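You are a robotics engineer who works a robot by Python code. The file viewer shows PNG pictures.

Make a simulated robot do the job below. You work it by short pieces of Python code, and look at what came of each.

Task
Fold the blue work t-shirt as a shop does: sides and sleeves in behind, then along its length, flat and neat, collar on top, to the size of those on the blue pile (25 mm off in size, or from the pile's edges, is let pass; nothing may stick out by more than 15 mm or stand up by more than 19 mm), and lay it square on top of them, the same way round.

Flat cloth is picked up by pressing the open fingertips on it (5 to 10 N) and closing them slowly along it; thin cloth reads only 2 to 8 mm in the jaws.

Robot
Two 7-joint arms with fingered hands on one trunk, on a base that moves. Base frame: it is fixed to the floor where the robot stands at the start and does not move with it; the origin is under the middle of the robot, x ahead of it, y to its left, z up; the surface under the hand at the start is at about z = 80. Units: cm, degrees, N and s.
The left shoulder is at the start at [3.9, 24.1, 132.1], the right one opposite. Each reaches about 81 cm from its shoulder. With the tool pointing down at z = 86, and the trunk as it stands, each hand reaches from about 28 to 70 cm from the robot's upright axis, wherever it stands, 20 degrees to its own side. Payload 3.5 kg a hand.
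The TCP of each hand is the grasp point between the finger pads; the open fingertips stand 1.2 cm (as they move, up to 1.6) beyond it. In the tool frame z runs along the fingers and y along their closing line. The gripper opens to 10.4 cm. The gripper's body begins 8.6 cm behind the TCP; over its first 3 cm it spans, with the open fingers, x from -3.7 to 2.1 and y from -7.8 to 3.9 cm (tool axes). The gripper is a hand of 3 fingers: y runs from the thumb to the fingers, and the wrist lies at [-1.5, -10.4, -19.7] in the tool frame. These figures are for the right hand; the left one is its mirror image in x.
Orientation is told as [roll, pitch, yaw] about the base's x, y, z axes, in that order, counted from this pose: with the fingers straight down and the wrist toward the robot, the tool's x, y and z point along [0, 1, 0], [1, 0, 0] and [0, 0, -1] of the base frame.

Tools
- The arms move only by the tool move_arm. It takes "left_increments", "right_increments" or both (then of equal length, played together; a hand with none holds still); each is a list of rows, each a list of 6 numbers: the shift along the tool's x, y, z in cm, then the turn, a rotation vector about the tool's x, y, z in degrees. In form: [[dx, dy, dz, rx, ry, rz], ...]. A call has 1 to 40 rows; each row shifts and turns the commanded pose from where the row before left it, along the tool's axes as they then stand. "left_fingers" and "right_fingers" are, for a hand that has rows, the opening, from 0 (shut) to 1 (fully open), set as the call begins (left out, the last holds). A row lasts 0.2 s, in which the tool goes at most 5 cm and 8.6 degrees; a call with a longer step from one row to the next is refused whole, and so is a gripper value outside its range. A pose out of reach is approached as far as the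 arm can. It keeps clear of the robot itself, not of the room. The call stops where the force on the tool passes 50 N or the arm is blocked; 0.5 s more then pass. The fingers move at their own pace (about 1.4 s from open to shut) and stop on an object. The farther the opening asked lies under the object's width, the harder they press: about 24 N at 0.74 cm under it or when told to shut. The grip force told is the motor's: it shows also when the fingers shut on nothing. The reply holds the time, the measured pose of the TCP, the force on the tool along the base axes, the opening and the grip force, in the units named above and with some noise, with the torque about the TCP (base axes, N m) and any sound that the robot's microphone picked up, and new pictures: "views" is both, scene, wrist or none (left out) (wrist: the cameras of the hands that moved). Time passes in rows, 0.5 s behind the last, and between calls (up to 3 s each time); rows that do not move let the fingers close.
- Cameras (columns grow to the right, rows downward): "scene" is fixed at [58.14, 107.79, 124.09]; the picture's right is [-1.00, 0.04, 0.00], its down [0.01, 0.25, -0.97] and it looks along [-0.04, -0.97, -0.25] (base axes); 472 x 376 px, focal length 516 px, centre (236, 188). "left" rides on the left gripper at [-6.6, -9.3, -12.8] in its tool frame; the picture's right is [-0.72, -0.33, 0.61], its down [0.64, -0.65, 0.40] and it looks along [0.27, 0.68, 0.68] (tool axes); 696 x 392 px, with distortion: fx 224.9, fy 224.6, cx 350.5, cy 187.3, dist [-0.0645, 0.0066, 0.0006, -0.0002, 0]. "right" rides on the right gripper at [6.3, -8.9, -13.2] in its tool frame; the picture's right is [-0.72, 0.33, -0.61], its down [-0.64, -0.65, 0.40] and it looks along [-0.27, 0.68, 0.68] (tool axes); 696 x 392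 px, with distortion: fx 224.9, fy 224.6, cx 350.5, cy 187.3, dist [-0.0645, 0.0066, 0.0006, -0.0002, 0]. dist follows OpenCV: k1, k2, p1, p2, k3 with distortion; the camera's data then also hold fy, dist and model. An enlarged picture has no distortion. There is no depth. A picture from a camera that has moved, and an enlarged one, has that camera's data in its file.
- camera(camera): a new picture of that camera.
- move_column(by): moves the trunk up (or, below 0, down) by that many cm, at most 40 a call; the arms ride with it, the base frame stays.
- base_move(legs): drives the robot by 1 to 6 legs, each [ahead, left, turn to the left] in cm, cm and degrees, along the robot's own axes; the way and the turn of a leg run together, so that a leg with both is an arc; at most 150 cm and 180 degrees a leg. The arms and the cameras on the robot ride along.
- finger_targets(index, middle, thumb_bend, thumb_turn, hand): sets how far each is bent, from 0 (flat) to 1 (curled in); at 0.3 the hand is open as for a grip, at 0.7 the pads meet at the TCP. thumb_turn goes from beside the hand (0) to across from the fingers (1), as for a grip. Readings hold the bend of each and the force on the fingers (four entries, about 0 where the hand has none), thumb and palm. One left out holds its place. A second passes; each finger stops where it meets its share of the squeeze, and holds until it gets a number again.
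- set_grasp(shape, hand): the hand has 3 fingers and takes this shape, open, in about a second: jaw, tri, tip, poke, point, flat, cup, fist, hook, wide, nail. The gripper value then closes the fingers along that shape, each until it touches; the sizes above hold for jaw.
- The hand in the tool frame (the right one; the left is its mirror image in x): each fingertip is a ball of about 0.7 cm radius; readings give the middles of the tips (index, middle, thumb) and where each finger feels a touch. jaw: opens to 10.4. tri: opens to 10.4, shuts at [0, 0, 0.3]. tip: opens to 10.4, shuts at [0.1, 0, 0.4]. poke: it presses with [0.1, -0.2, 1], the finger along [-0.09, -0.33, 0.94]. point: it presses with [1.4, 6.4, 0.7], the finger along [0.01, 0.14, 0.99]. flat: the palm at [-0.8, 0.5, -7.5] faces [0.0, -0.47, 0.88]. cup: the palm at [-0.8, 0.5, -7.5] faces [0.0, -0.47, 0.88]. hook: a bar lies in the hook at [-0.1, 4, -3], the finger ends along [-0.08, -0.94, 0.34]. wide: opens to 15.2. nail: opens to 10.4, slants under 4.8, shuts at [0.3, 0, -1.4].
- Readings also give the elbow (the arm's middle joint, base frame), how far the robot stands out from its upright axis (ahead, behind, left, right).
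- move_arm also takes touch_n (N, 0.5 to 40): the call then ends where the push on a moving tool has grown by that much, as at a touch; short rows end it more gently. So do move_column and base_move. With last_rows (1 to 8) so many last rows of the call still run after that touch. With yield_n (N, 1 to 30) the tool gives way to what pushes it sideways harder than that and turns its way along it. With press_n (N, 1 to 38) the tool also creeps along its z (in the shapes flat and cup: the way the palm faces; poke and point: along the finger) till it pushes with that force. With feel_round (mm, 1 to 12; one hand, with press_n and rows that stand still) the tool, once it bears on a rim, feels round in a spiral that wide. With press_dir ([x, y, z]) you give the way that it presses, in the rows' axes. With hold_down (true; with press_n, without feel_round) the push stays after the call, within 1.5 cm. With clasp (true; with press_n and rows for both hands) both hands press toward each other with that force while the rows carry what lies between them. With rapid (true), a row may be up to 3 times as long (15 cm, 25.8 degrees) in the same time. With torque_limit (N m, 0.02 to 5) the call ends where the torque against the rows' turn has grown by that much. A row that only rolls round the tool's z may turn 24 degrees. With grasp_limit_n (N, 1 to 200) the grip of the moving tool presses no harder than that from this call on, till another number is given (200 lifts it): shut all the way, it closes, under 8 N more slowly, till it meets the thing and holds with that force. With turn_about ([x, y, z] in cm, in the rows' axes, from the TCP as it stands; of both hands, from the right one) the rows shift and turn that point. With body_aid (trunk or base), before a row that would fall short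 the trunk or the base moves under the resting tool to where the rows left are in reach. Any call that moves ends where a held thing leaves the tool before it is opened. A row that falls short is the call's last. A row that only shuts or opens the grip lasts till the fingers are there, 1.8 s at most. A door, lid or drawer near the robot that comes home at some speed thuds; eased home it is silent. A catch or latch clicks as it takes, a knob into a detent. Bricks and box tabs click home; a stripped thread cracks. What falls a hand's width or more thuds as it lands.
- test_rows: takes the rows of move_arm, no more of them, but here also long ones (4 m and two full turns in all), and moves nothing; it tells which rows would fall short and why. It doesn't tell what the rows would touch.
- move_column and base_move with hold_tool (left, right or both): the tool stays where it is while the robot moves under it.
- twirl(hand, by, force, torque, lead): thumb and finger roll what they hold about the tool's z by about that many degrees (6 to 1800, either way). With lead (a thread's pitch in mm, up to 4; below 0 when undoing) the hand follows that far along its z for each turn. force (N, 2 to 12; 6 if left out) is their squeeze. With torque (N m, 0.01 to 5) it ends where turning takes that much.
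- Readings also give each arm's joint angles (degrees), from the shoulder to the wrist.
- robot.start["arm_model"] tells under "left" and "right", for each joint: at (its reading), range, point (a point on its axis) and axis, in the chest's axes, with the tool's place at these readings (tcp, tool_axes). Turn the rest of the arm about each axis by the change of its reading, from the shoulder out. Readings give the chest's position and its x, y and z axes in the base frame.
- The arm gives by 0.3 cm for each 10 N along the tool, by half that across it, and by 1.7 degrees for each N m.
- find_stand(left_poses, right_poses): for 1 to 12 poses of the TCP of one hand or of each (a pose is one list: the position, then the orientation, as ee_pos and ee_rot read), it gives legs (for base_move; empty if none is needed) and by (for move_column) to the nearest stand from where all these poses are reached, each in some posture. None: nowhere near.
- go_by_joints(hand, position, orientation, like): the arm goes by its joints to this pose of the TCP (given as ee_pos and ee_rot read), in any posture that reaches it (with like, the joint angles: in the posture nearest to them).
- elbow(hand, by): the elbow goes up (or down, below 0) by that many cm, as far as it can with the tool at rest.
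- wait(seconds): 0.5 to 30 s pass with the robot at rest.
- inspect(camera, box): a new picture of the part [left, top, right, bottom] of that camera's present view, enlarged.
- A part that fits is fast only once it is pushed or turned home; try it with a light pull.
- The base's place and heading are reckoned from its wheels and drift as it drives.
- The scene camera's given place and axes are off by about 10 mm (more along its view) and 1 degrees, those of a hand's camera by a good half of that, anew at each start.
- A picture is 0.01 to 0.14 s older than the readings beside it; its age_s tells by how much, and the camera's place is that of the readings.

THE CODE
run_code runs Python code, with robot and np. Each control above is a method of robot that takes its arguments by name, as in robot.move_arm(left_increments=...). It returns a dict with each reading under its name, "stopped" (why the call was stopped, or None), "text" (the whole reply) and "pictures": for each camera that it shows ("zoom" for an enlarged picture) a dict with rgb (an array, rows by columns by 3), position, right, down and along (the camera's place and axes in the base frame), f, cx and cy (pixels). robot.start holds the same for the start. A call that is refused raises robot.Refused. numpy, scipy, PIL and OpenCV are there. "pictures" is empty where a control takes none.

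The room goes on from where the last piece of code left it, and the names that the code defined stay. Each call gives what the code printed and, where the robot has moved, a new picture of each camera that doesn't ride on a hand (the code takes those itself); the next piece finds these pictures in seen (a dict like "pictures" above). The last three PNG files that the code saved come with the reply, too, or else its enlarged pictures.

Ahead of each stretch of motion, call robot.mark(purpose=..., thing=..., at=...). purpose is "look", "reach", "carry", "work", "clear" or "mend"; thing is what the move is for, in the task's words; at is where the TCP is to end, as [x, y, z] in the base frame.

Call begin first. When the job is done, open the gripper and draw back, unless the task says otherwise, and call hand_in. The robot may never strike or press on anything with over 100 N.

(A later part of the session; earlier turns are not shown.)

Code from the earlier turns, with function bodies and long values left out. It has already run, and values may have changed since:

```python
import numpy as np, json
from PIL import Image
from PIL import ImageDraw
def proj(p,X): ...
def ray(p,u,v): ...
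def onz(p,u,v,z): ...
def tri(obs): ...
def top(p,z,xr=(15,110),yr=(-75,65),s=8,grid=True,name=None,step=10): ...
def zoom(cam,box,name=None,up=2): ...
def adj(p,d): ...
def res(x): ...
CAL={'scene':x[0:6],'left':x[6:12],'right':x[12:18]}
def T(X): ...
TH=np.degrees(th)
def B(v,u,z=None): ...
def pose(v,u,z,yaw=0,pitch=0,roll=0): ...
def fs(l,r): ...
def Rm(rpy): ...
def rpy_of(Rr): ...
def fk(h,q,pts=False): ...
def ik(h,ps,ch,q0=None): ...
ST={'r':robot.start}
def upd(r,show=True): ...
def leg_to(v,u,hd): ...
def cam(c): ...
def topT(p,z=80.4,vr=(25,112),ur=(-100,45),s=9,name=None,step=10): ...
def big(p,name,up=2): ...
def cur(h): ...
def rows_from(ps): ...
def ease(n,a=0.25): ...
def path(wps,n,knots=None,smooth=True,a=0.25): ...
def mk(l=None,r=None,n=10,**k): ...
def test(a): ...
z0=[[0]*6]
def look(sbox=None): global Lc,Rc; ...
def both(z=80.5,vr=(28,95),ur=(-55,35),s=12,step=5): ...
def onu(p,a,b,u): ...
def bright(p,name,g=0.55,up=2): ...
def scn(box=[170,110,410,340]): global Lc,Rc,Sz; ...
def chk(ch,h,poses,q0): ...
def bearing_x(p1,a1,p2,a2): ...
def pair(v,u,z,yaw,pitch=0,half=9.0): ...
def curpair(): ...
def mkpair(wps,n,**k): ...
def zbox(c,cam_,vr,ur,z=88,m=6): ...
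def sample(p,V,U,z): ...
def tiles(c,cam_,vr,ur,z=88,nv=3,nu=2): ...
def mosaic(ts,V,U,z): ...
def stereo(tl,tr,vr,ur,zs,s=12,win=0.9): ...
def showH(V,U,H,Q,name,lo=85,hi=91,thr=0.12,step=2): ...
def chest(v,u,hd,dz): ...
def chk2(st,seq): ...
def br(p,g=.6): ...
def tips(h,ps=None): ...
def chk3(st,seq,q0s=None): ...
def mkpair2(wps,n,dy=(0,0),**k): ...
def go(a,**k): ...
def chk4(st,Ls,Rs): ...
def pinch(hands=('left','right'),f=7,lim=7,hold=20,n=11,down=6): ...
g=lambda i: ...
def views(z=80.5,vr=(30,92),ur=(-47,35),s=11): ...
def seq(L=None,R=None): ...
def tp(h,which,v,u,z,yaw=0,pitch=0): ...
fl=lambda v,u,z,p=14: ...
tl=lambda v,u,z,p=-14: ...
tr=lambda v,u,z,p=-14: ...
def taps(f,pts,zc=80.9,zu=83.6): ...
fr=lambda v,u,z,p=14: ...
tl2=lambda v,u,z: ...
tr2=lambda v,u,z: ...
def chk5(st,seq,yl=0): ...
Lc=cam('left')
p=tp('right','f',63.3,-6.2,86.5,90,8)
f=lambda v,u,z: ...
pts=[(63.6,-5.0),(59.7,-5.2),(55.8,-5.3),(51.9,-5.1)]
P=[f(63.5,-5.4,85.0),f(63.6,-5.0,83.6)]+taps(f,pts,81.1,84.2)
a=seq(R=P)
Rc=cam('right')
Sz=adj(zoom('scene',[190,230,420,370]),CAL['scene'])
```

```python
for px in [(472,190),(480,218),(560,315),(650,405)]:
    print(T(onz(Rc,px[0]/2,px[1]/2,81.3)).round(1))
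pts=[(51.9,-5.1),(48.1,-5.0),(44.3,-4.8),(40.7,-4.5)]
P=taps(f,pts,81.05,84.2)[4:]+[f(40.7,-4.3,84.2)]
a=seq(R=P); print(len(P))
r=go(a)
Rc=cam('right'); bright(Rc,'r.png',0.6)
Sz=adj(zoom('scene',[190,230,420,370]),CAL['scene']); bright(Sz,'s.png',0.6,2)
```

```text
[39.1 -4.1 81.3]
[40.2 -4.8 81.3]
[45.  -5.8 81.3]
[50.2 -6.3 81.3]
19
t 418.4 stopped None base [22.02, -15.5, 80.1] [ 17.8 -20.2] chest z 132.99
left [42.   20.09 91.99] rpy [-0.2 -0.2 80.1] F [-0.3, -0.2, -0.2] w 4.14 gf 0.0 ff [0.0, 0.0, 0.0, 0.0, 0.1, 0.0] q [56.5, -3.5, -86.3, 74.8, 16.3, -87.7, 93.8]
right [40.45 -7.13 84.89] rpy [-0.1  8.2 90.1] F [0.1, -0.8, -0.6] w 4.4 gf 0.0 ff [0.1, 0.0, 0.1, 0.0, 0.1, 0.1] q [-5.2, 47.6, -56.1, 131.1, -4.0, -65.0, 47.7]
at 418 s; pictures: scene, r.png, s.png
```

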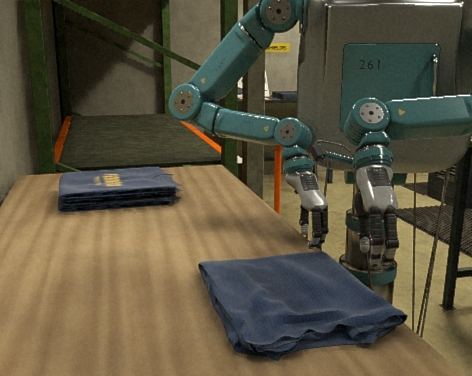

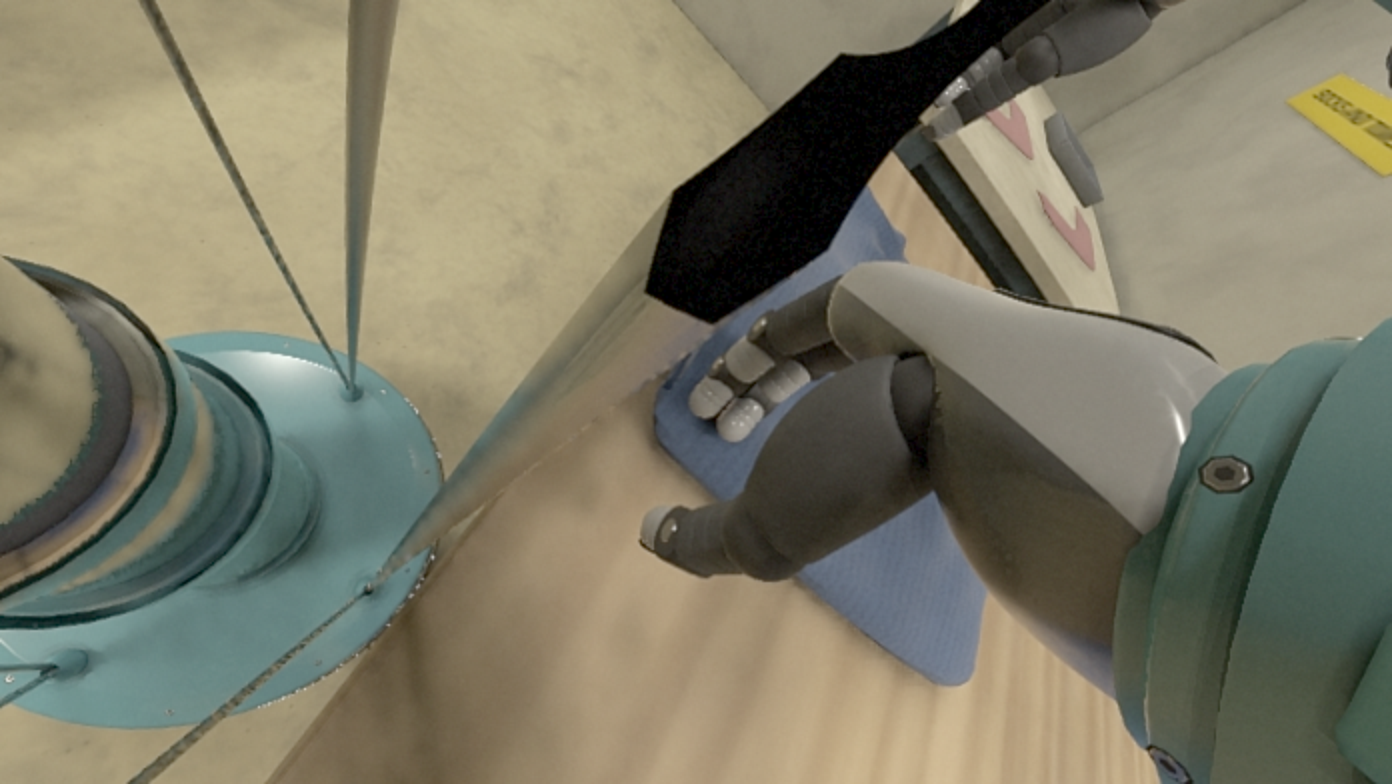

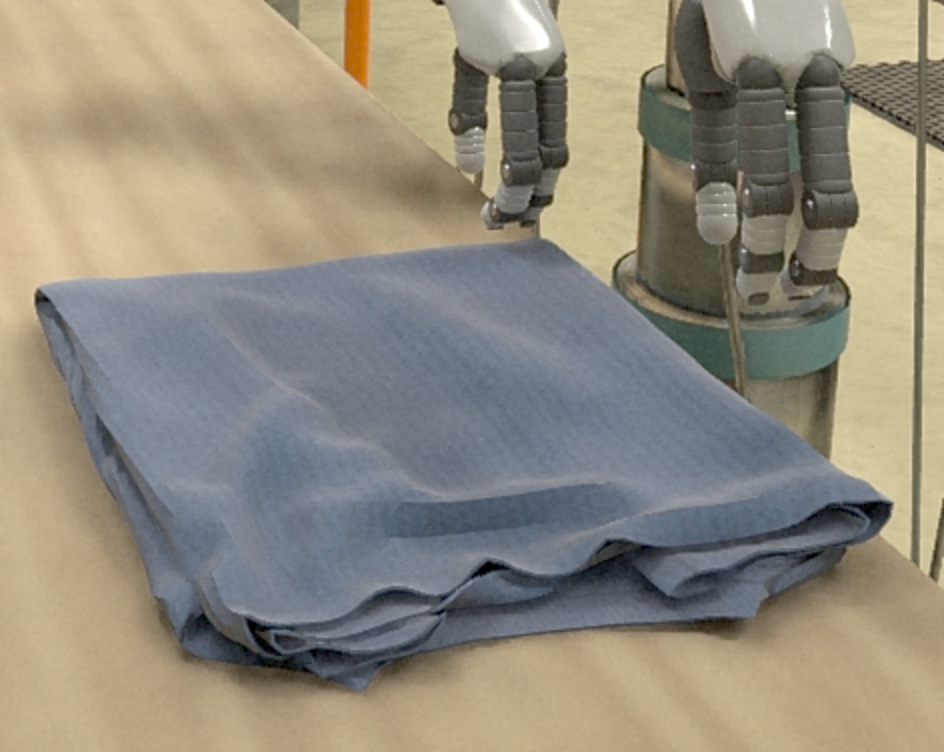

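```python
for px in [(680,303),(800,165),(930,20)]:
    print('table end',T(onz(Lc,px[0]/2,px[1]/2,80.1)).round(1))
for px in [(680,445),(780,600),(880,765)]:
    print('near edge',T(onz(Lc,px[0]/2,px[1]/2,80.1)).round(1))
L=pose(41.6,17.8,85.0,82,0); R=pose(62.3,17.8,85.0,90,0)
robot.mark(purpose='reach',thing='the folded blue t-shirt, to slide it to the table end',at=R[:3])
aL=rows_from(path([cur('left'),pose(41.8,18.8,89,81,0),L],16))
aR=rows_from(path([cur('right'),pose(47,-4.5,88.5,90,6),pose(60,12,89,90,2),R],16))
go({'left_increments':aL,'right_increments':aR})
Lc=cam('left');Rc=cam('right'); bright(Lc,'l.png',0.6); bright(Rc,'r.png',0.6)
```

```text
table end [44.3 44.5 80.1]
table end [60.7 44.5 80.1]
table end [77.5 44.4 80.1]
near edge [36.7 32.3 80.1]
near edge [36.8 18.8 80.1]
near edge [36.5 10.6 80.1]
t 422.1 stopped None base [22.03, -15.51, 80.1] [ 17.8 -20.2] chest z 132.89
left [41.5  17.73 85.04] rpy [ 0.4  0.3 81.6] F [-0.3, 0.0, 0.0] w 4.14 gf 0.2 ff [0.0, 0.0, 0.0, 0.0, 0.0, 0.1] q [50.3, -7.2, -90.8, 64.7, 12.0, -81.2, 98.7]
right [62.35 17.83 85.14] rpy [-0.2  0.1 89.9] F [0.6, -0.5, 0.0] w 4.44 gf 0.1 ff [0.0, 0.0, 0.0, 0.0, 0.0, 0.1] q [35.7, 39.8, -51.9, 77.1, 47.0, -39.9, 6.5]
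at 422 s; pictures: scene, l.png, r.png
```

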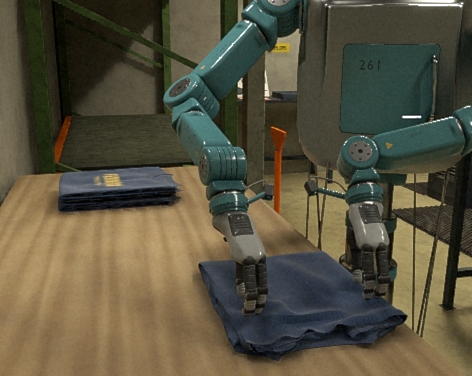

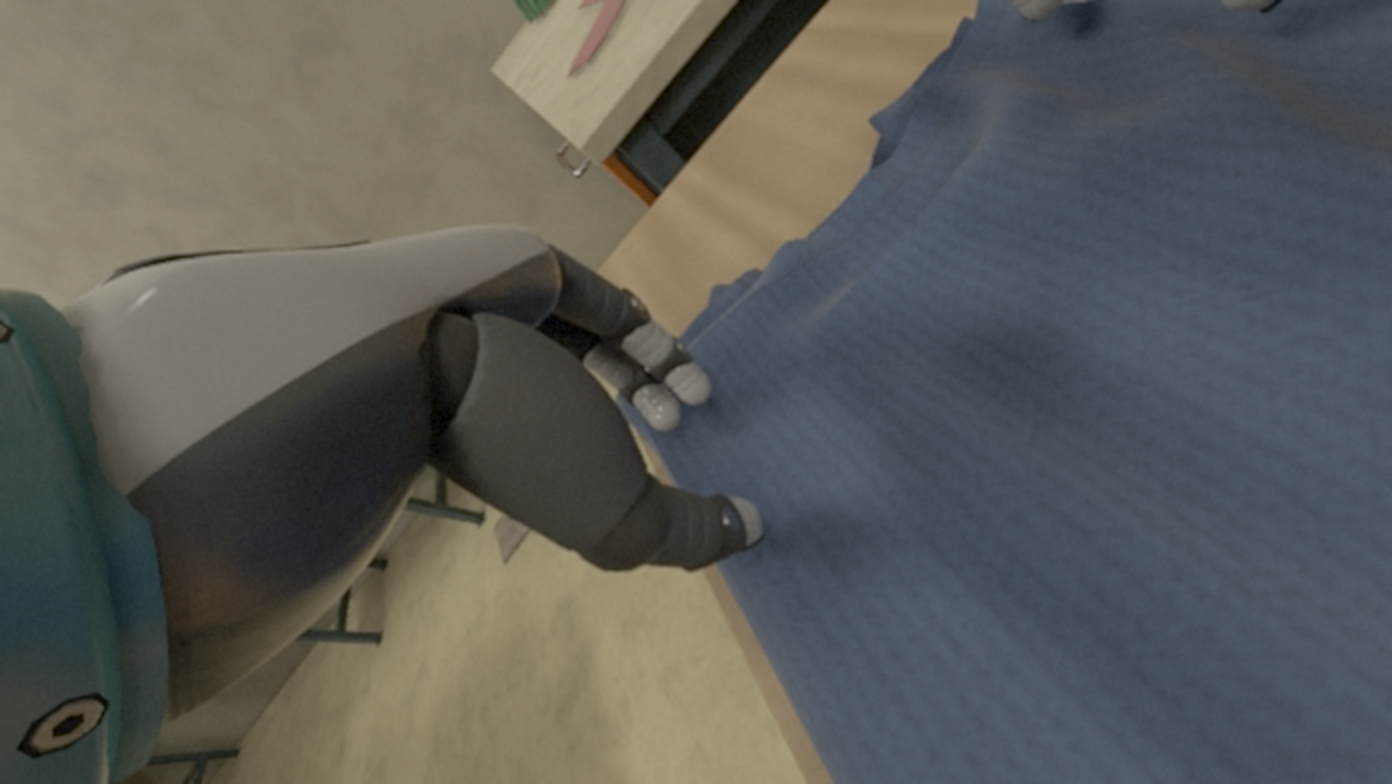

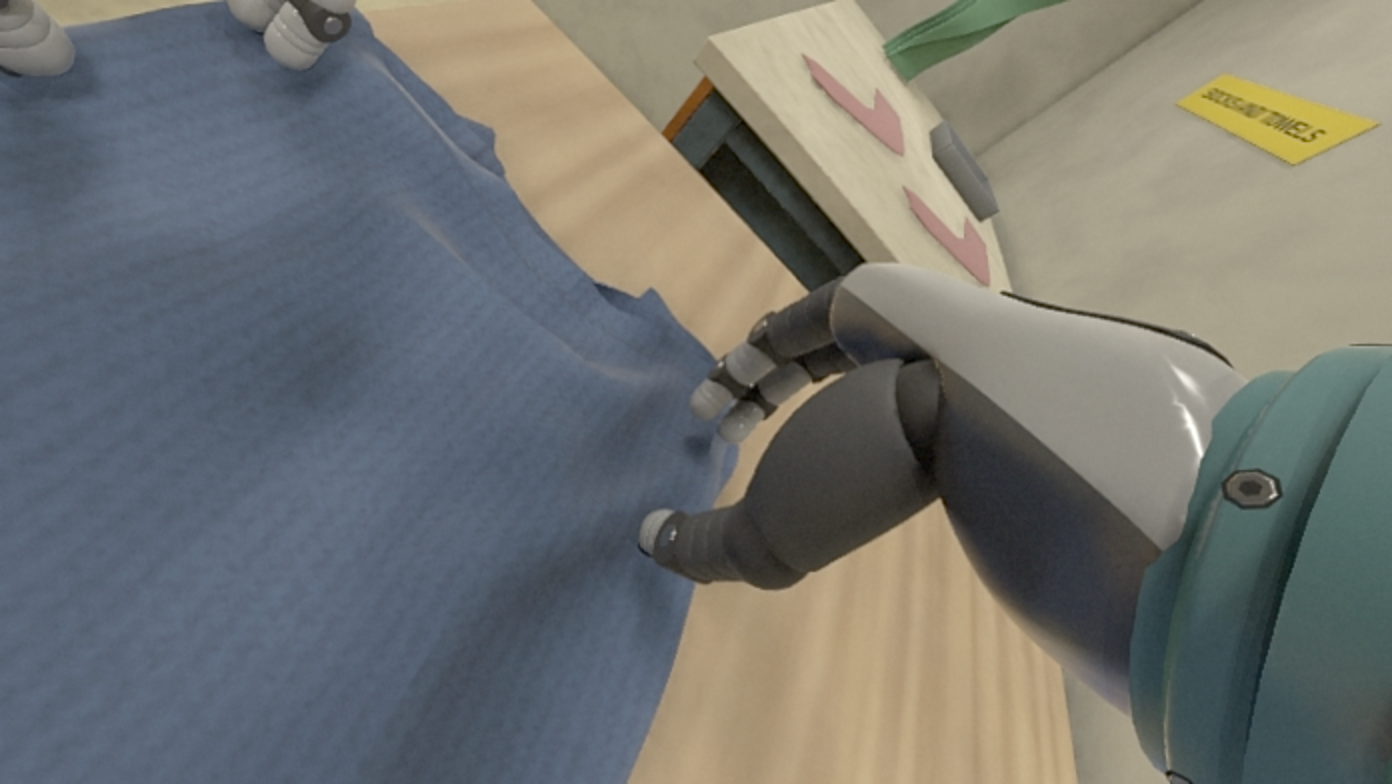

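```python
R_=lambda rows:{h+'_increments':rows for h in ['left','right']}
robot.mark(purpose='carry',thing='the folded blue t-shirt, slid to the table end',at=B(62.3,39.6,81.8).tolist())
r=upd(robot.move_arm(**R_([[0,0,1.0,0,0,0]]*2+[[0,0,0.4,0,0,0]]*5),touch_n=3),True)
r=upd(robot.move_arm(**R_(z0*3),press_n=5),True)
v0,u0=T([*r['robot x, y, heading'][:2]]); hd0=r['robot x, y, heading'][2]-TH
r=upd(robot.base_move(legs=[leg_to(v0,u0+6,hd0)]))
print(r['text'][:300])
Lc=cam('left');Rc=cam('right'); bright(Lc,'l.png',0.6); bright(Rc,'r.png',0.6)
Sz=adj(zoom('scene',[190,230,440,376]),CAL['scene']); bright(Sz,'s.png',0.6,2)
```

```text
t 424.2 stopped stopped in row 6 (left hand): the force on the tool changed by as much as was asked; the commanded pose now lies on the row's line, as far along as the tool got base [22.03, -15.5, 80.1] [ 17.8 -20.2] chest z 132.89
left [41.55 17.72 82.26] rpy [ 0.4  0.3 81.6] F [0.0, 0.0, 1.7] w 4.4 gf 0.1 ff [0.0, 0.0, 0.0, 0.0, 0.0, 0.0] q [47.9, -9.5, -91.4, 57.2, 9.9, -75.9, 99.1]
right [62.32 17.8  82.34] rpy [-0.2  0.1 89.8] F [-0.1, 0.4, 1.1] w 4.44 gf 0.2 ff [0.0, 0.0, 0.0, 0.1, 0.1, 0.1] q [35.0, 37.0, -52.7, 71.0, 47.8, -35.7, 3.3]
t 425.4 stopped None base [22.03, -15.5, 80.1] [ 17.8 -20.2] chest z 132.9
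left [41.57 17.73 82.11] rpy [ 0.4  0.2 81.6] F [-0.3, -0.3, 4.4] w 4.29 gf 0.0 ff [0.0, 0.1, 0.0, 0.0, 0.0, 0.0] q [47.8, -9.8, -91.4, 56.5, 9.8, -75.5, 99.2]
right [62.35 17.8  82.14] rpy [-0.2  0.  89.8] F [-0.1, 0.3, 3.1] w 4.29 gf 0.1 ff [0.0, 0.0, 0.0, 0.0, 0.0, 0.0] q [35.0, 36.8, -52.7, 70.4, 48.0, -35.3, 3.0]
t 428.5 stopped None base [20.72, -9.54, 80.3] [ 17.9 -14.1] chest z 132.9
left [41.62 23.55 82.1 ] rpy [ 0.3  0.2 81.5] F [0.1, -0.4, 3.8] w 4.25 gf 0.1 ff [0.0, 0.1, 0.0, 0.1, 0.0, 0.0] q [47.7, -9.8, -91.4, 56.6, 9.7, -75.5, 99.2]
right [62.35 23.62 82.12] rpy [-0.2  0.1 89.8] F [-0.5, -0.6, 1.9] w 4.48 gf 0.0 ff [0.1, 0.1, 0.0, 0.0, 0.1, 0.0] q [34.9, 36.8, -52.7, 70.4, 48.0, -35.3, 3.0]
t: 428.5
left_ee_pos: [35.0, 32.59, 82.1]
left_ee_rot: [0.3, 0.2, 95.0]
left_ft_force: [0.1, -0.4, 3.8]
left_moment: [0.01, 0.02, 0.01]
left_grip_width: 4.25
left_gripper_force: 0.1
left_shape: jaw
left_bend: [0.53, 0.53, 0.55, 1.0]
left_finger forces: [0.0, 0.1, 0.0, 0.1, 0.0, 0.0]
left_fingertips:
at 429 s; pictures: scene, l.png, r.png, s.png
```

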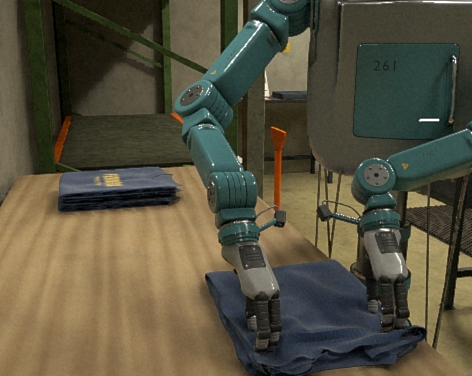

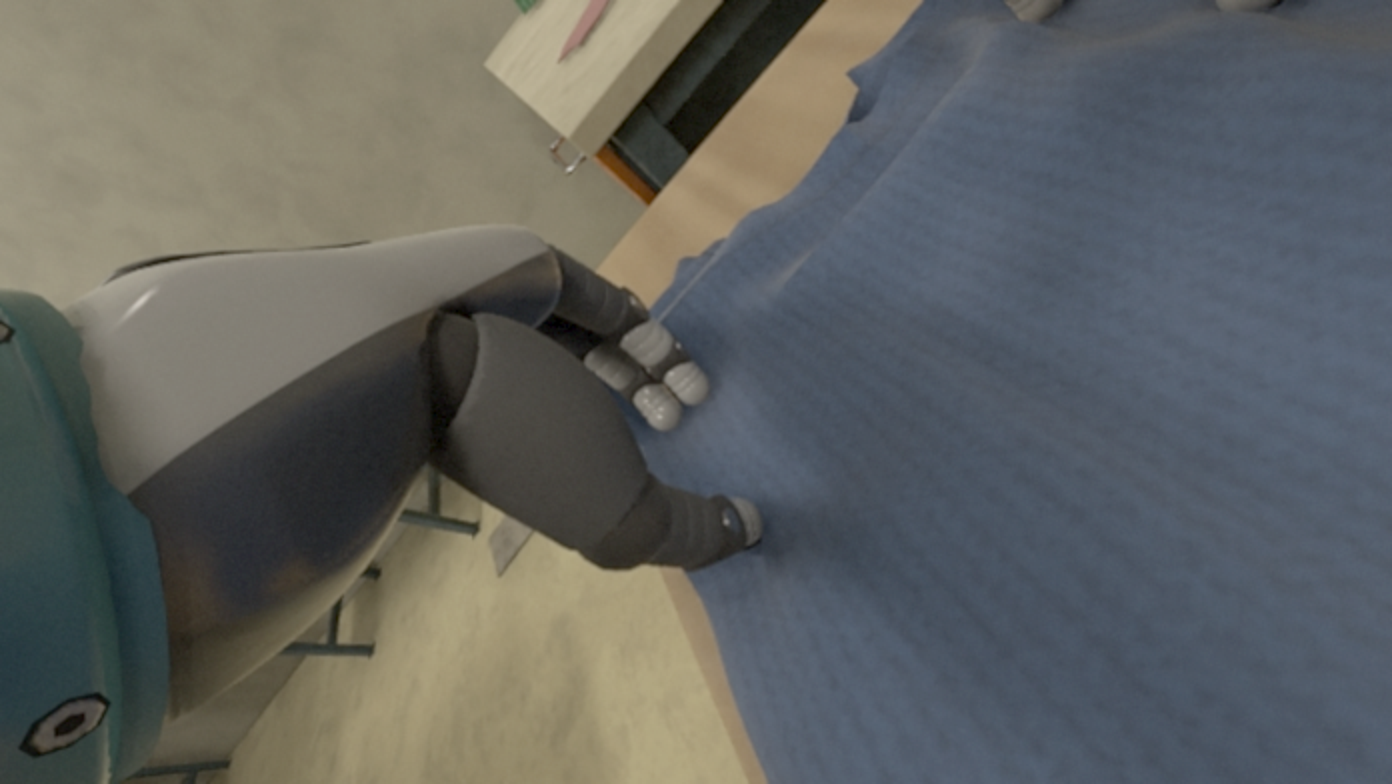

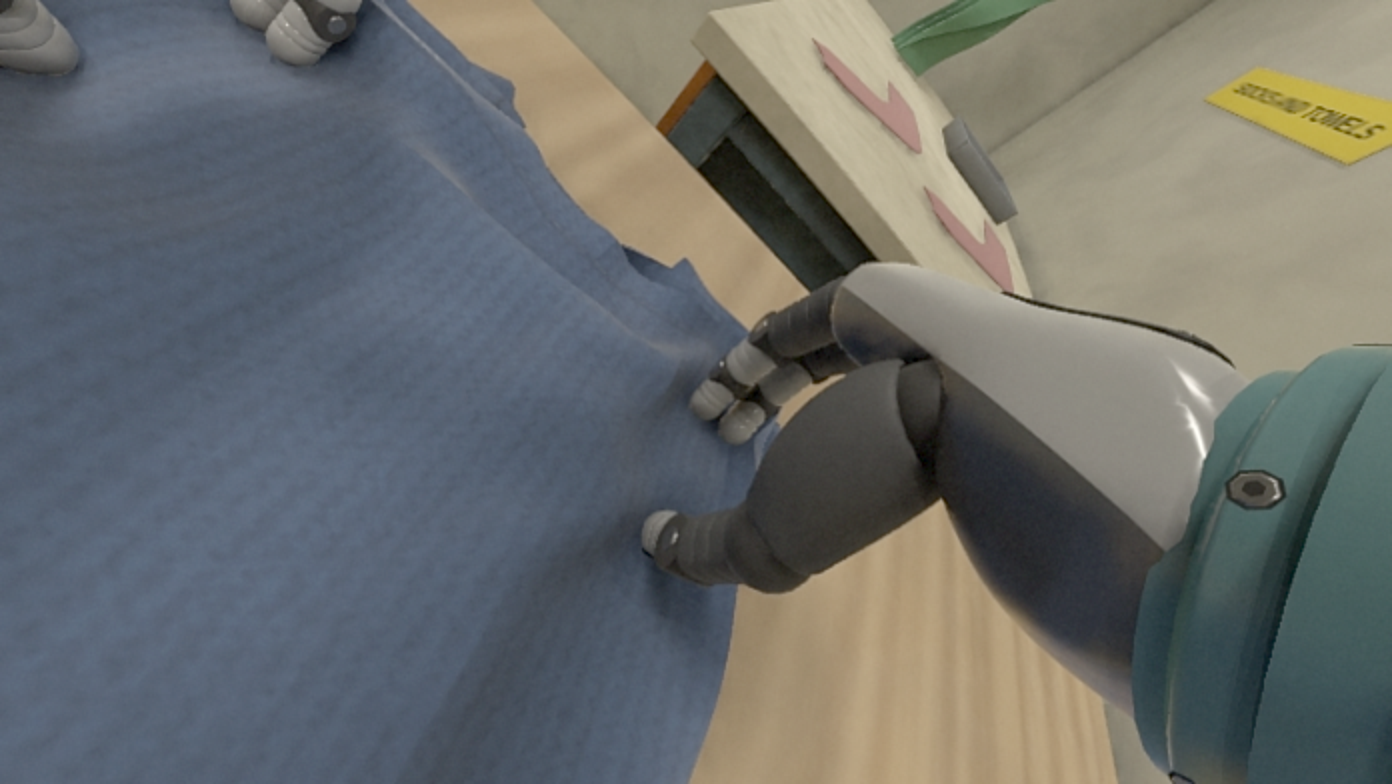

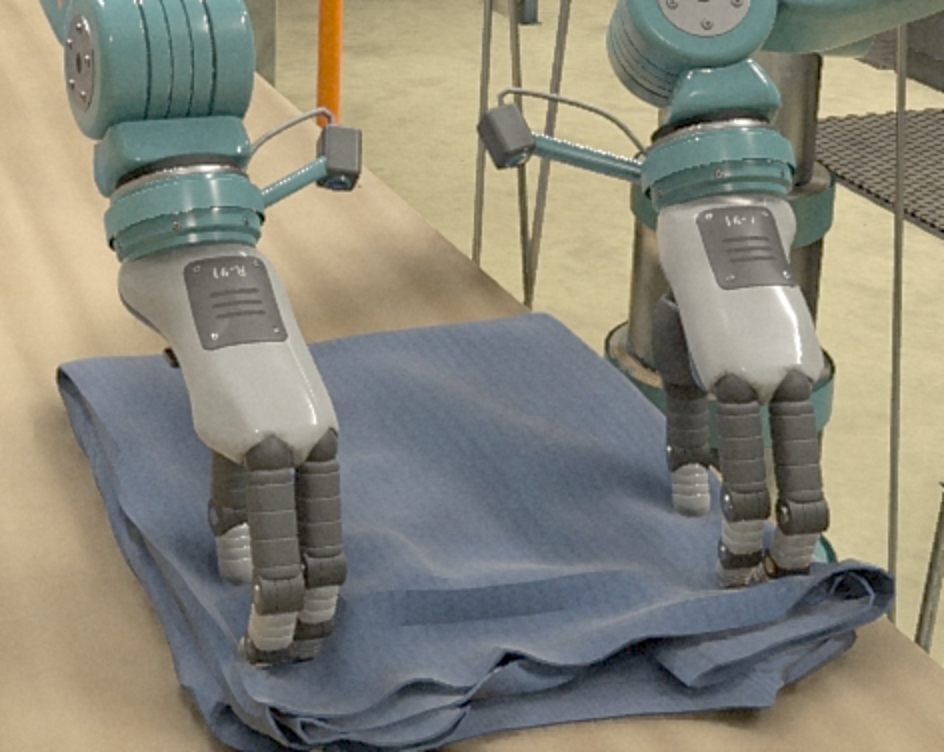

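```python
def t2(a,b):
    X,e=tri([(Lc,a[0]/2,a[1]/2),(Rc,b[0]/2,b[1]/2)]); return T(X).round(1),e
print('collar far',t2((848,73),(686,259)))
print('collar near',t2((680,259),(512,82)))
for px in [(605,262),(720,125),(815,12)]:
    print('table end L',T(onz(Lc,px[0]/2,px[1]/2,80.1)).round(1))
for px in [(540,10),(660,135),(795,272)]:
    print('table end R',T(onz(Rc,px[0]/2,px[1]/2,80.1)).round(1))
views(82.3,(30,75),(0,50),14)
```

```text
collar far (array([58.1, 32.8, 82.2]), [[1.1, 0.9], [0.8, -1.1]])
collar near (array([46.4, 34.9, 81.1]), [[1.0, 0.7], [0.7, -1.2]])
table end L [42.5 44.2 80.1]
table end L [54.9 44.2 80.1]
table end L [64.8 44.5 80.1]
table end R [41.8 43.9 80.1]
table end R [52.1 43.6 80.1]
table end R [65.5 44.2 80.1]
at 429 s; pictures: a.png, b.png
```

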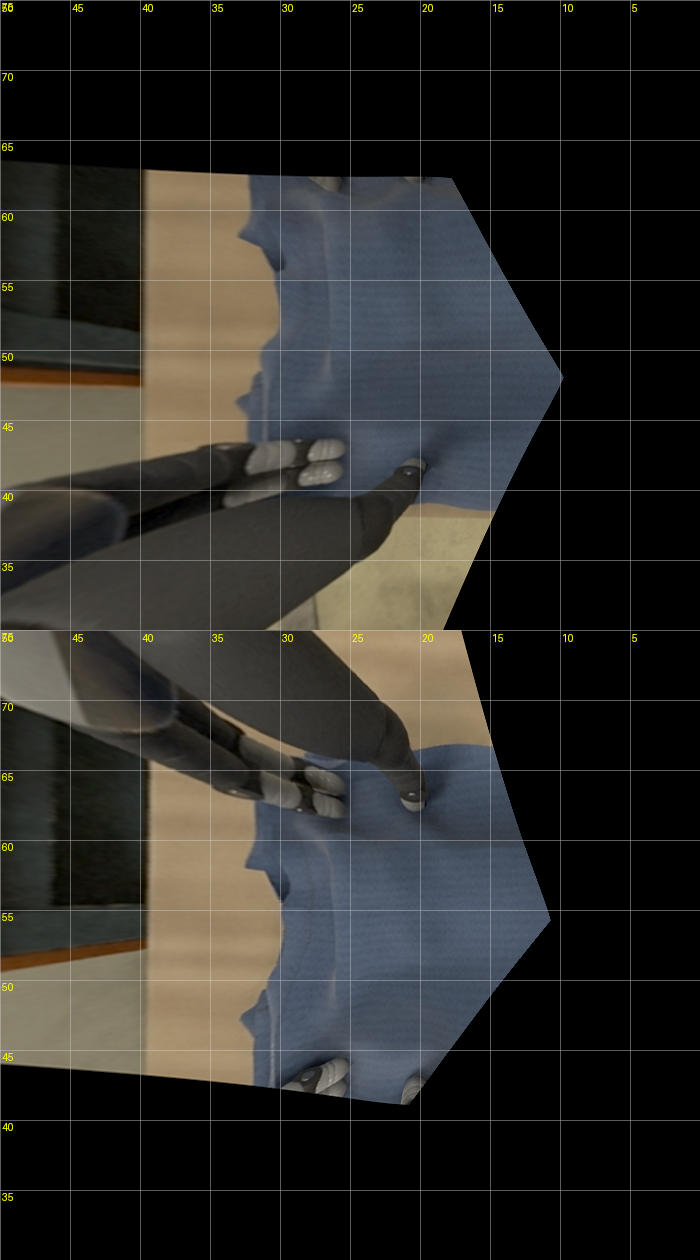

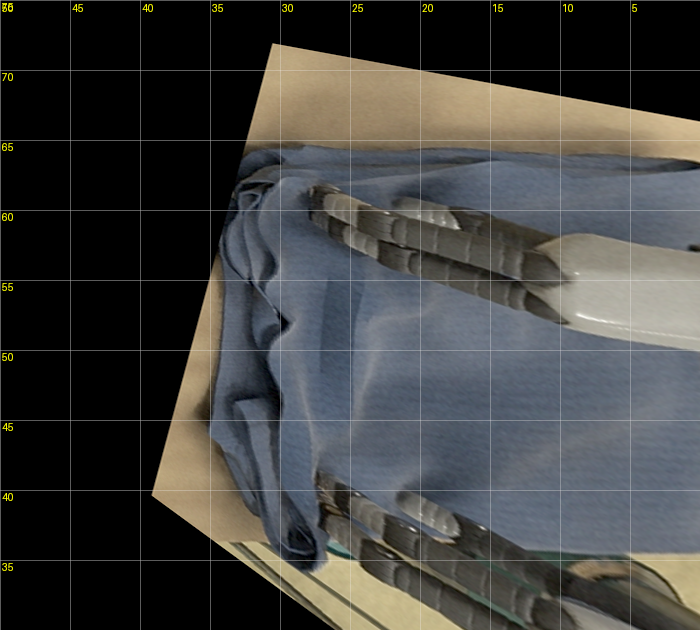

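```python
for k,px,z in [('near collar tip',(777,706),81.1),('near shoulder bottom',(822,668),80.6),('near shoulder corner',(855,640),80.9),('near hem corner',(893,580),83.0),('far shoulder',(190,700),80.8),('fold far',(60,370),81.3),('fold near',(545,315),81.8)]:
    print(k,T(onz(Sz,px[0]/2,px[1]/2,z)).round(1))
print('table edge',T(onz(Sz,900/2,630/2,80.1)).round(1))
z2=adj(zoom('scene',[370,310,440,376]),CAL['scene']); bright(z2,'s.png',0.5,2)
```

```text
near collar tip [42.7 33.6 81.1]
near shoulder bottom [39.1 31.2 80.6]
near shoulder corner [37.  30.2 80.9]
near hem corner [35.1 29.6 83. ]
far shoulder [64.  27.1 80.8]
fold far [62.7 -2.6 81.3]
fold near [35.3 -1.7 81.8]
table edge [33.9 28.9 80.1]
at 429 s; pictures: s.png
```

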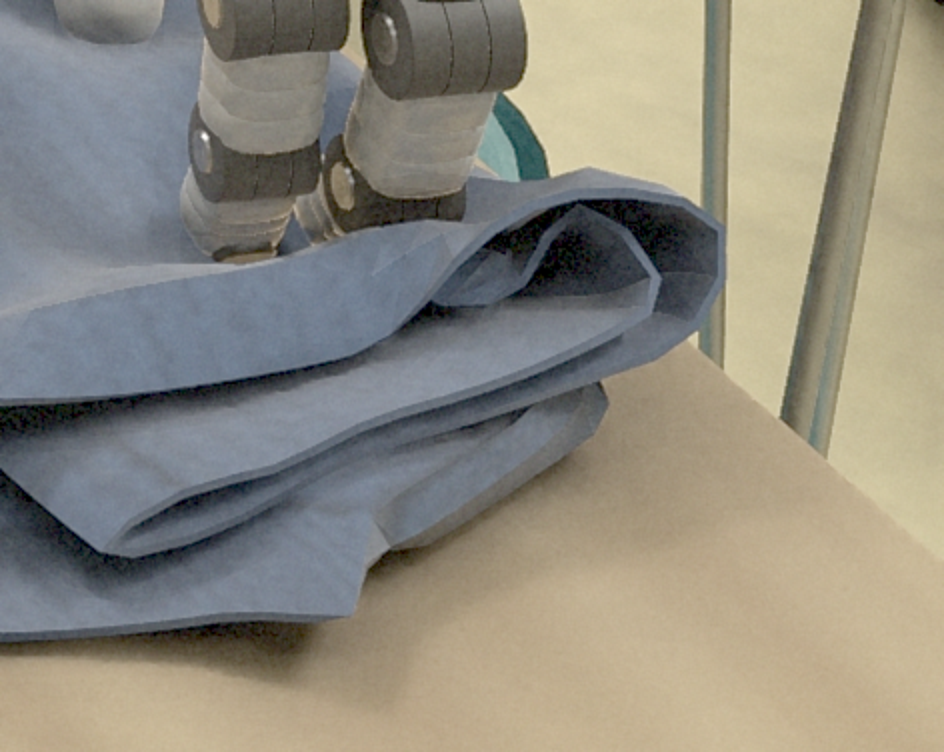

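```python
print(tips('left'),tips('right'))
zf=adj(zoom('scene',[205,290,315,376]),CAL['scene'])
def mark_pts(p,pts,name,g_=0.5):
    a=(255*(p['rgb']/255.)**g_).astype(np.uint8); im=Image.fromarray(a).resize((p['rgb'].shape[1]*2,p['rgb'].shape[0]*2),Image.BICUBIC); d=ImageDraw.Draw(im)
    for X,c in pts:
        x,y=proj(p,X)*2; d.ellipse([x-3,y-3,x+3,y+3],outline=c,width=2)
    im.save(name)
off=np.array([2.8,1.3,0])
def tipsT(h):
    r=ST['r']; P=np.array(r[h+'_ee_pos']); M=Rm(r[h+'_ee_rot']); return [T(P+M@np.array(t)) for t in r[h+'_fingertips']]
pts=[(B(*(t-off)),'red') for h in ['left','right'] for t in tipsT(h)]
zn=adj(zoom('scene',[345,290,445,370]),CAL['scene'])
mark_pts(zf,pts,'a.png'); mark_pts(zn,pts,'b.png')
print([t.round(1) for h in ['left','right'] for t in tipsT(h)])
```

```text
[[42.6 26.3 81.7]
 [41.  26.7 81.8]
 [41.3 20.5 81.8]] [[61.8 26.5 81.6]
 [63.6 26.6 81.7]
 [62.4 20.6 81.9]]
[array([42.6, 26.3, 81.7]), array([41. , 26.7, 81.8]), array([41.3, 20.5, 81.8]), array([61.8, 26.5, 81.6]), array([63.6, 26.6, 81.7]), array([62.4, 20.6, 81.9])]
at 429 s; pictures: a.png, b.png
```

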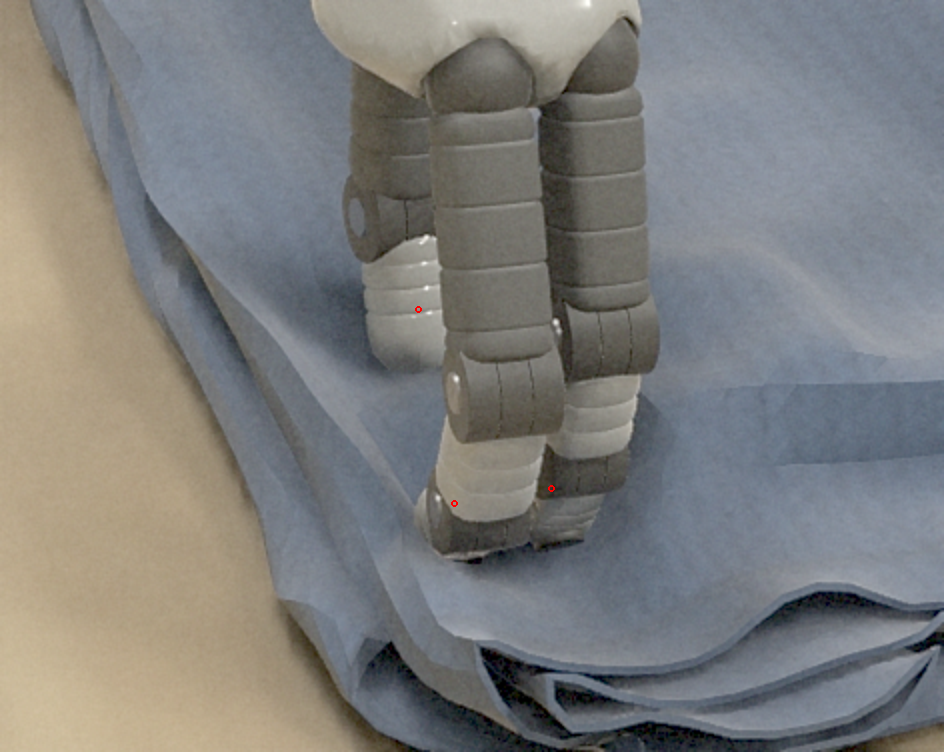

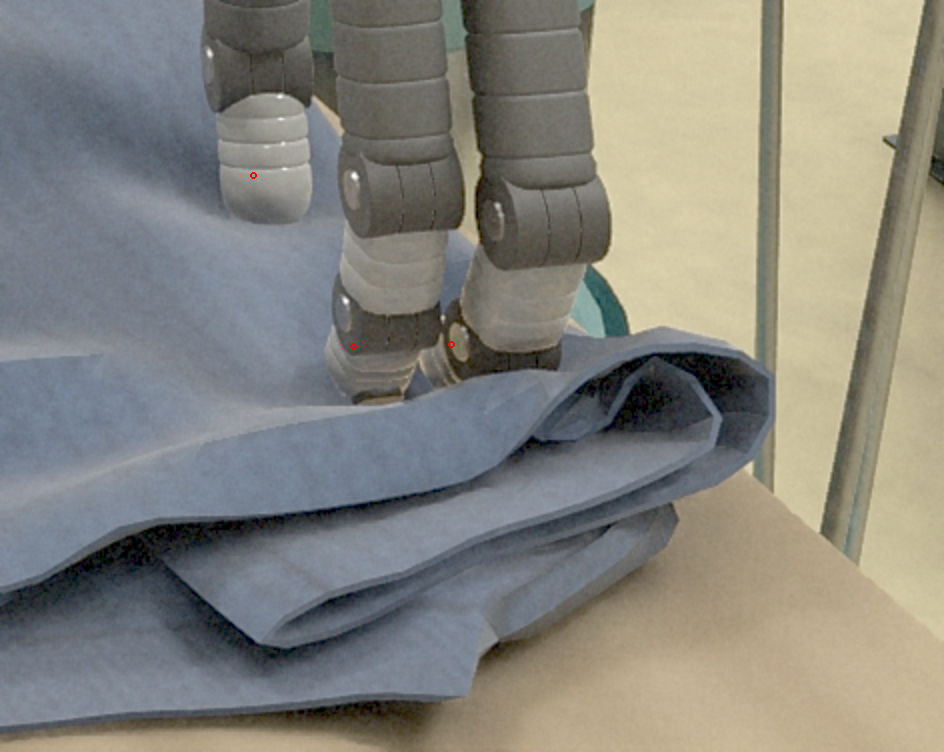

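```python
off=np.array([2.9,1.0,0])
for k,p,px,zs in [('near shoulder corner',zn,(675,530),[80.5,81,81.5]),('near sh bottom',zn,(510,640),[80.3,80.8]),('collar tip',zn,(468,694),[80.8,81.3]),('near hem',zn,(772,400),[82.5,83,83.5]),
                  ('far sh corner',zf,(343,697),[80.4,81,81.5]),('far bulge',zf,(279,597),[80.5,81,81.5]),('far edge mid',zf,(130,275),[80.4,81]),('far hem top',zf,(478,645),[82.6,83.1]),('far hem fold',zf,(395,640),[82,82.5]),('far hem fold2',zf,(190,260),[82,82.5])]:
    print(k,[(T(onz(p,px[0]/2,px[1]/2,z))+off).round(1).tolist() for z in zs])
```

```text
near shoulder corner [[39.5, 30.6, 80.5], [40.0, 31.3, 81.0], [40.5, 32.0, 81.5]]
near sh bottom [[43.6, 32.4, 80.3], [44.1, 33.1, 80.8]]
collar tip [[45.5, 34.2, 80.8], [46.0, 34.9, 81.3]]
near hem [[37.7, 30.4, 82.5], [38.3, 31.2, 83.0], [38.9, 31.9, 83.5]]
far sh corner [[66.6, 29.4, 80.4], [66.8, 30.3, 81.0], [67.0, 31.0, 81.5]]
far bulge [[66.9, 26.5, 80.5], [67.1, 27.3, 81.0], [67.3, 28.0, 81.5]]
far edge mid [[66.7, 15.0, 80.4], [67.0, 16.1, 81.0]]
far hem top [[65.0, 31.7, 82.6], [65.2, 32.4, 83.1]]
far hem fold [[66.0, 30.4, 82.0], [66.2, 31.1, 82.5]]
far hem fold2 [[66.1, 17.5, 82.0], [66.4, 18.4, 82.5]]
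at 429 s; pictures: none, as the robot has not moved
```

```python
cl=T(cur('left')[:3]); cr=T(cur('right')[:3])
robot.mark(purpose='work',thing='square the hem half of the blue t-shirt on its collar half',at=B(cr[0]+1.3,cr[1]-0.6,82.55).tolist())
def sh(h,dv,du,z):
    c=cur(h); t=T(c[:3]); return [*B(t[0]+dv,t[1]+du,z).tolist(),*c[3:]]
S=[(0,0,1),(0,0,1),(0.3,-0.14,1),(0.8,-0.37,1),(1.2,-0.55,1),(1.3,-0.6,1)]
a=seq([sh('left',dv,du,82.55) for dv,du,_ in S],[sh('right',dv,du,82.55) for dv,du,_ in S])
go(a)
zf=adj(zoom('scene',[205,290,315,376]),CAL['scene']); zn=adj(zoom('scene',[345,290,445,370]),CAL['scene'])
bright(zf,'a.png',0.5); bright(zn,'b.png',0.5)
Sz=adj(zoom('scene',[190,230,440,376]),CAL['scene']); bright(Sz,'s.png',0.6,2)
```

```text
t 430.3 stopped None base [20.72, -9.55, 80.3] [ 17.9 -14.1] chest z 132.89
left [42.96 23.02 82.58] rpy [ 0.4  0.3 81.5] F [-0.7, 0.3, 0.1] w 4.44 gf 0.1 ff [0.0, 0.1, 0.1, 0.1, 0.0, 0.0] q [47.9, -12.8, -90.8, 53.3, 9.8, -75.4, 98.5]
right [63.69 23.03 82.56] rpy [-0.2  0.  89.8] F [-0.9, 0.4, 0.3] w 4.37 gf 0.1 ff [0.0, 0.0, 0.0, 0.0, 0.0, 0.1] q [35.0, 38.7, -52.5, 70.8, 50.8, -35.1, 0.8]
at 430 s; pictures: scene, a.png, b.png, s.png
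```

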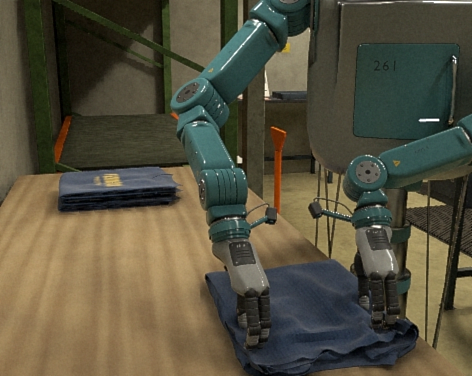

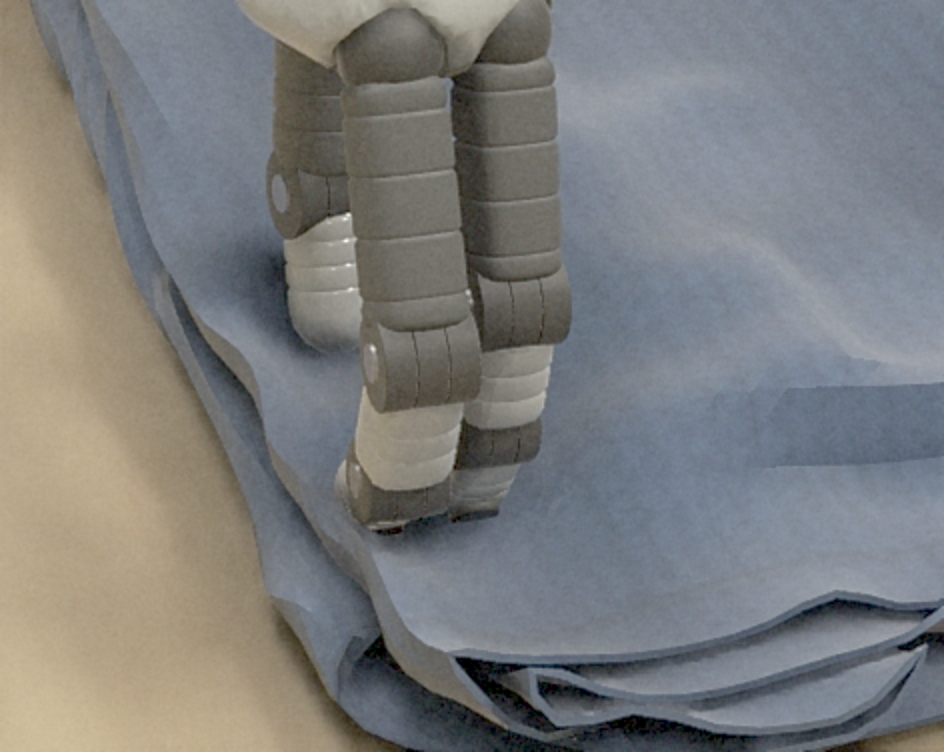

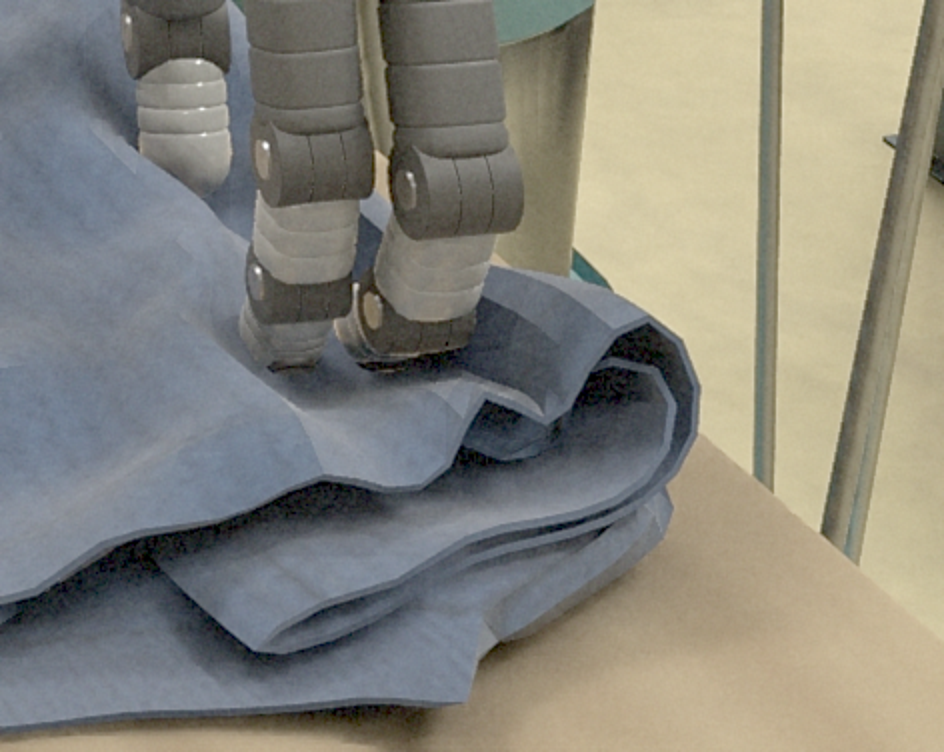

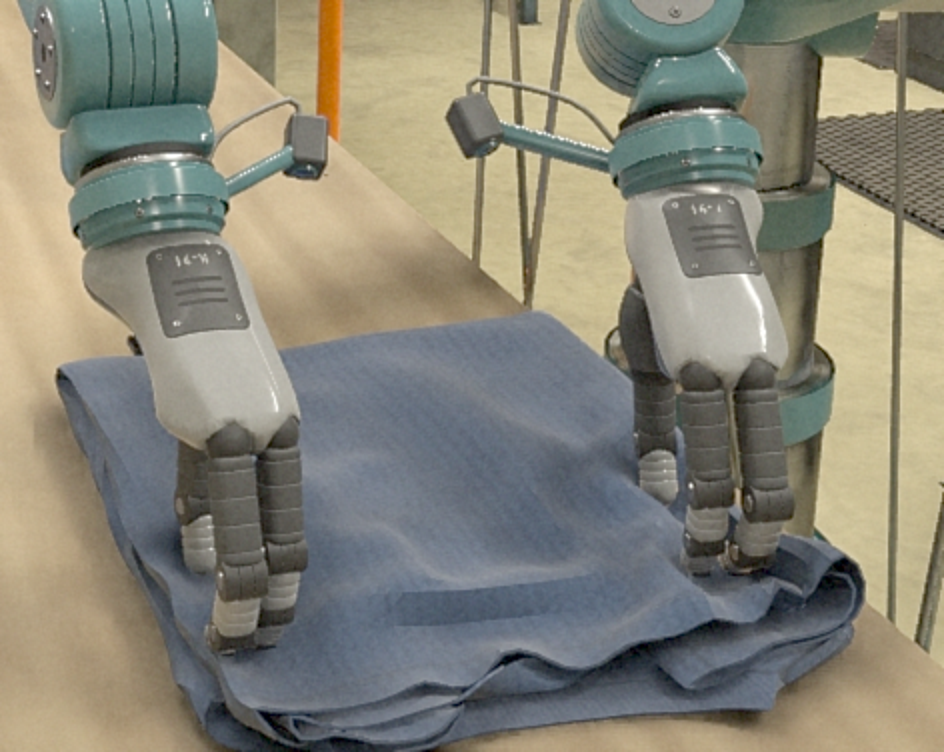

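```python
a=seq([sh('left',0,0,83.3),sh('left',-0.2,0.2,84.4),sh('left',-0.4,0.4,84.8)],[sh('right',0,0,83.3),sh('right',-0.2,0.2,84.4),sh('right',-0.4,0.4,84.8)])
go(a)
zf=adj(zoom('scene',[205,290,315,376]),CAL['scene']); zn=adj(zoom('scene',[345,290,445,370]),CAL['scene'])
bright(zf,'a.png',0.5); bright(zn,'b.png',0.5)
Sz=adj(zoom('scene',[190,230,440,376]),CAL['scene']); bright(Sz,'s.png',0.6,2)
```

```text
t 431.3 stopped None base [20.72, -9.55, 80.3] [ 17.9 -14.1] chest z 132.89
left [42.57 23.39 84.72] rpy [ 0.4  0.3 81.5] F [0.1, 0.0, -0.5] w 4.37 gf 0.1 ff [0.1, 0.0, 0.0, 0.1, 0.1, 0.0] q [49.3, -9.9, -89.4, 60.4, 10.5, -79.8, 97.5]
right [63.3  23.44 84.75] rpy [-0.2  0.  89.8] F [-0.4, -0.2, -0.2] w 4.37 gf 0.1 ff [0.0, 0.0, 0.1, 0.0, 0.1, 0.1] q [35.6, 40.1, -51.6, 75.4, 49.0, -38.7, 4.0]
at 431 s; pictures: scene, a.png, b.png, s.png
```

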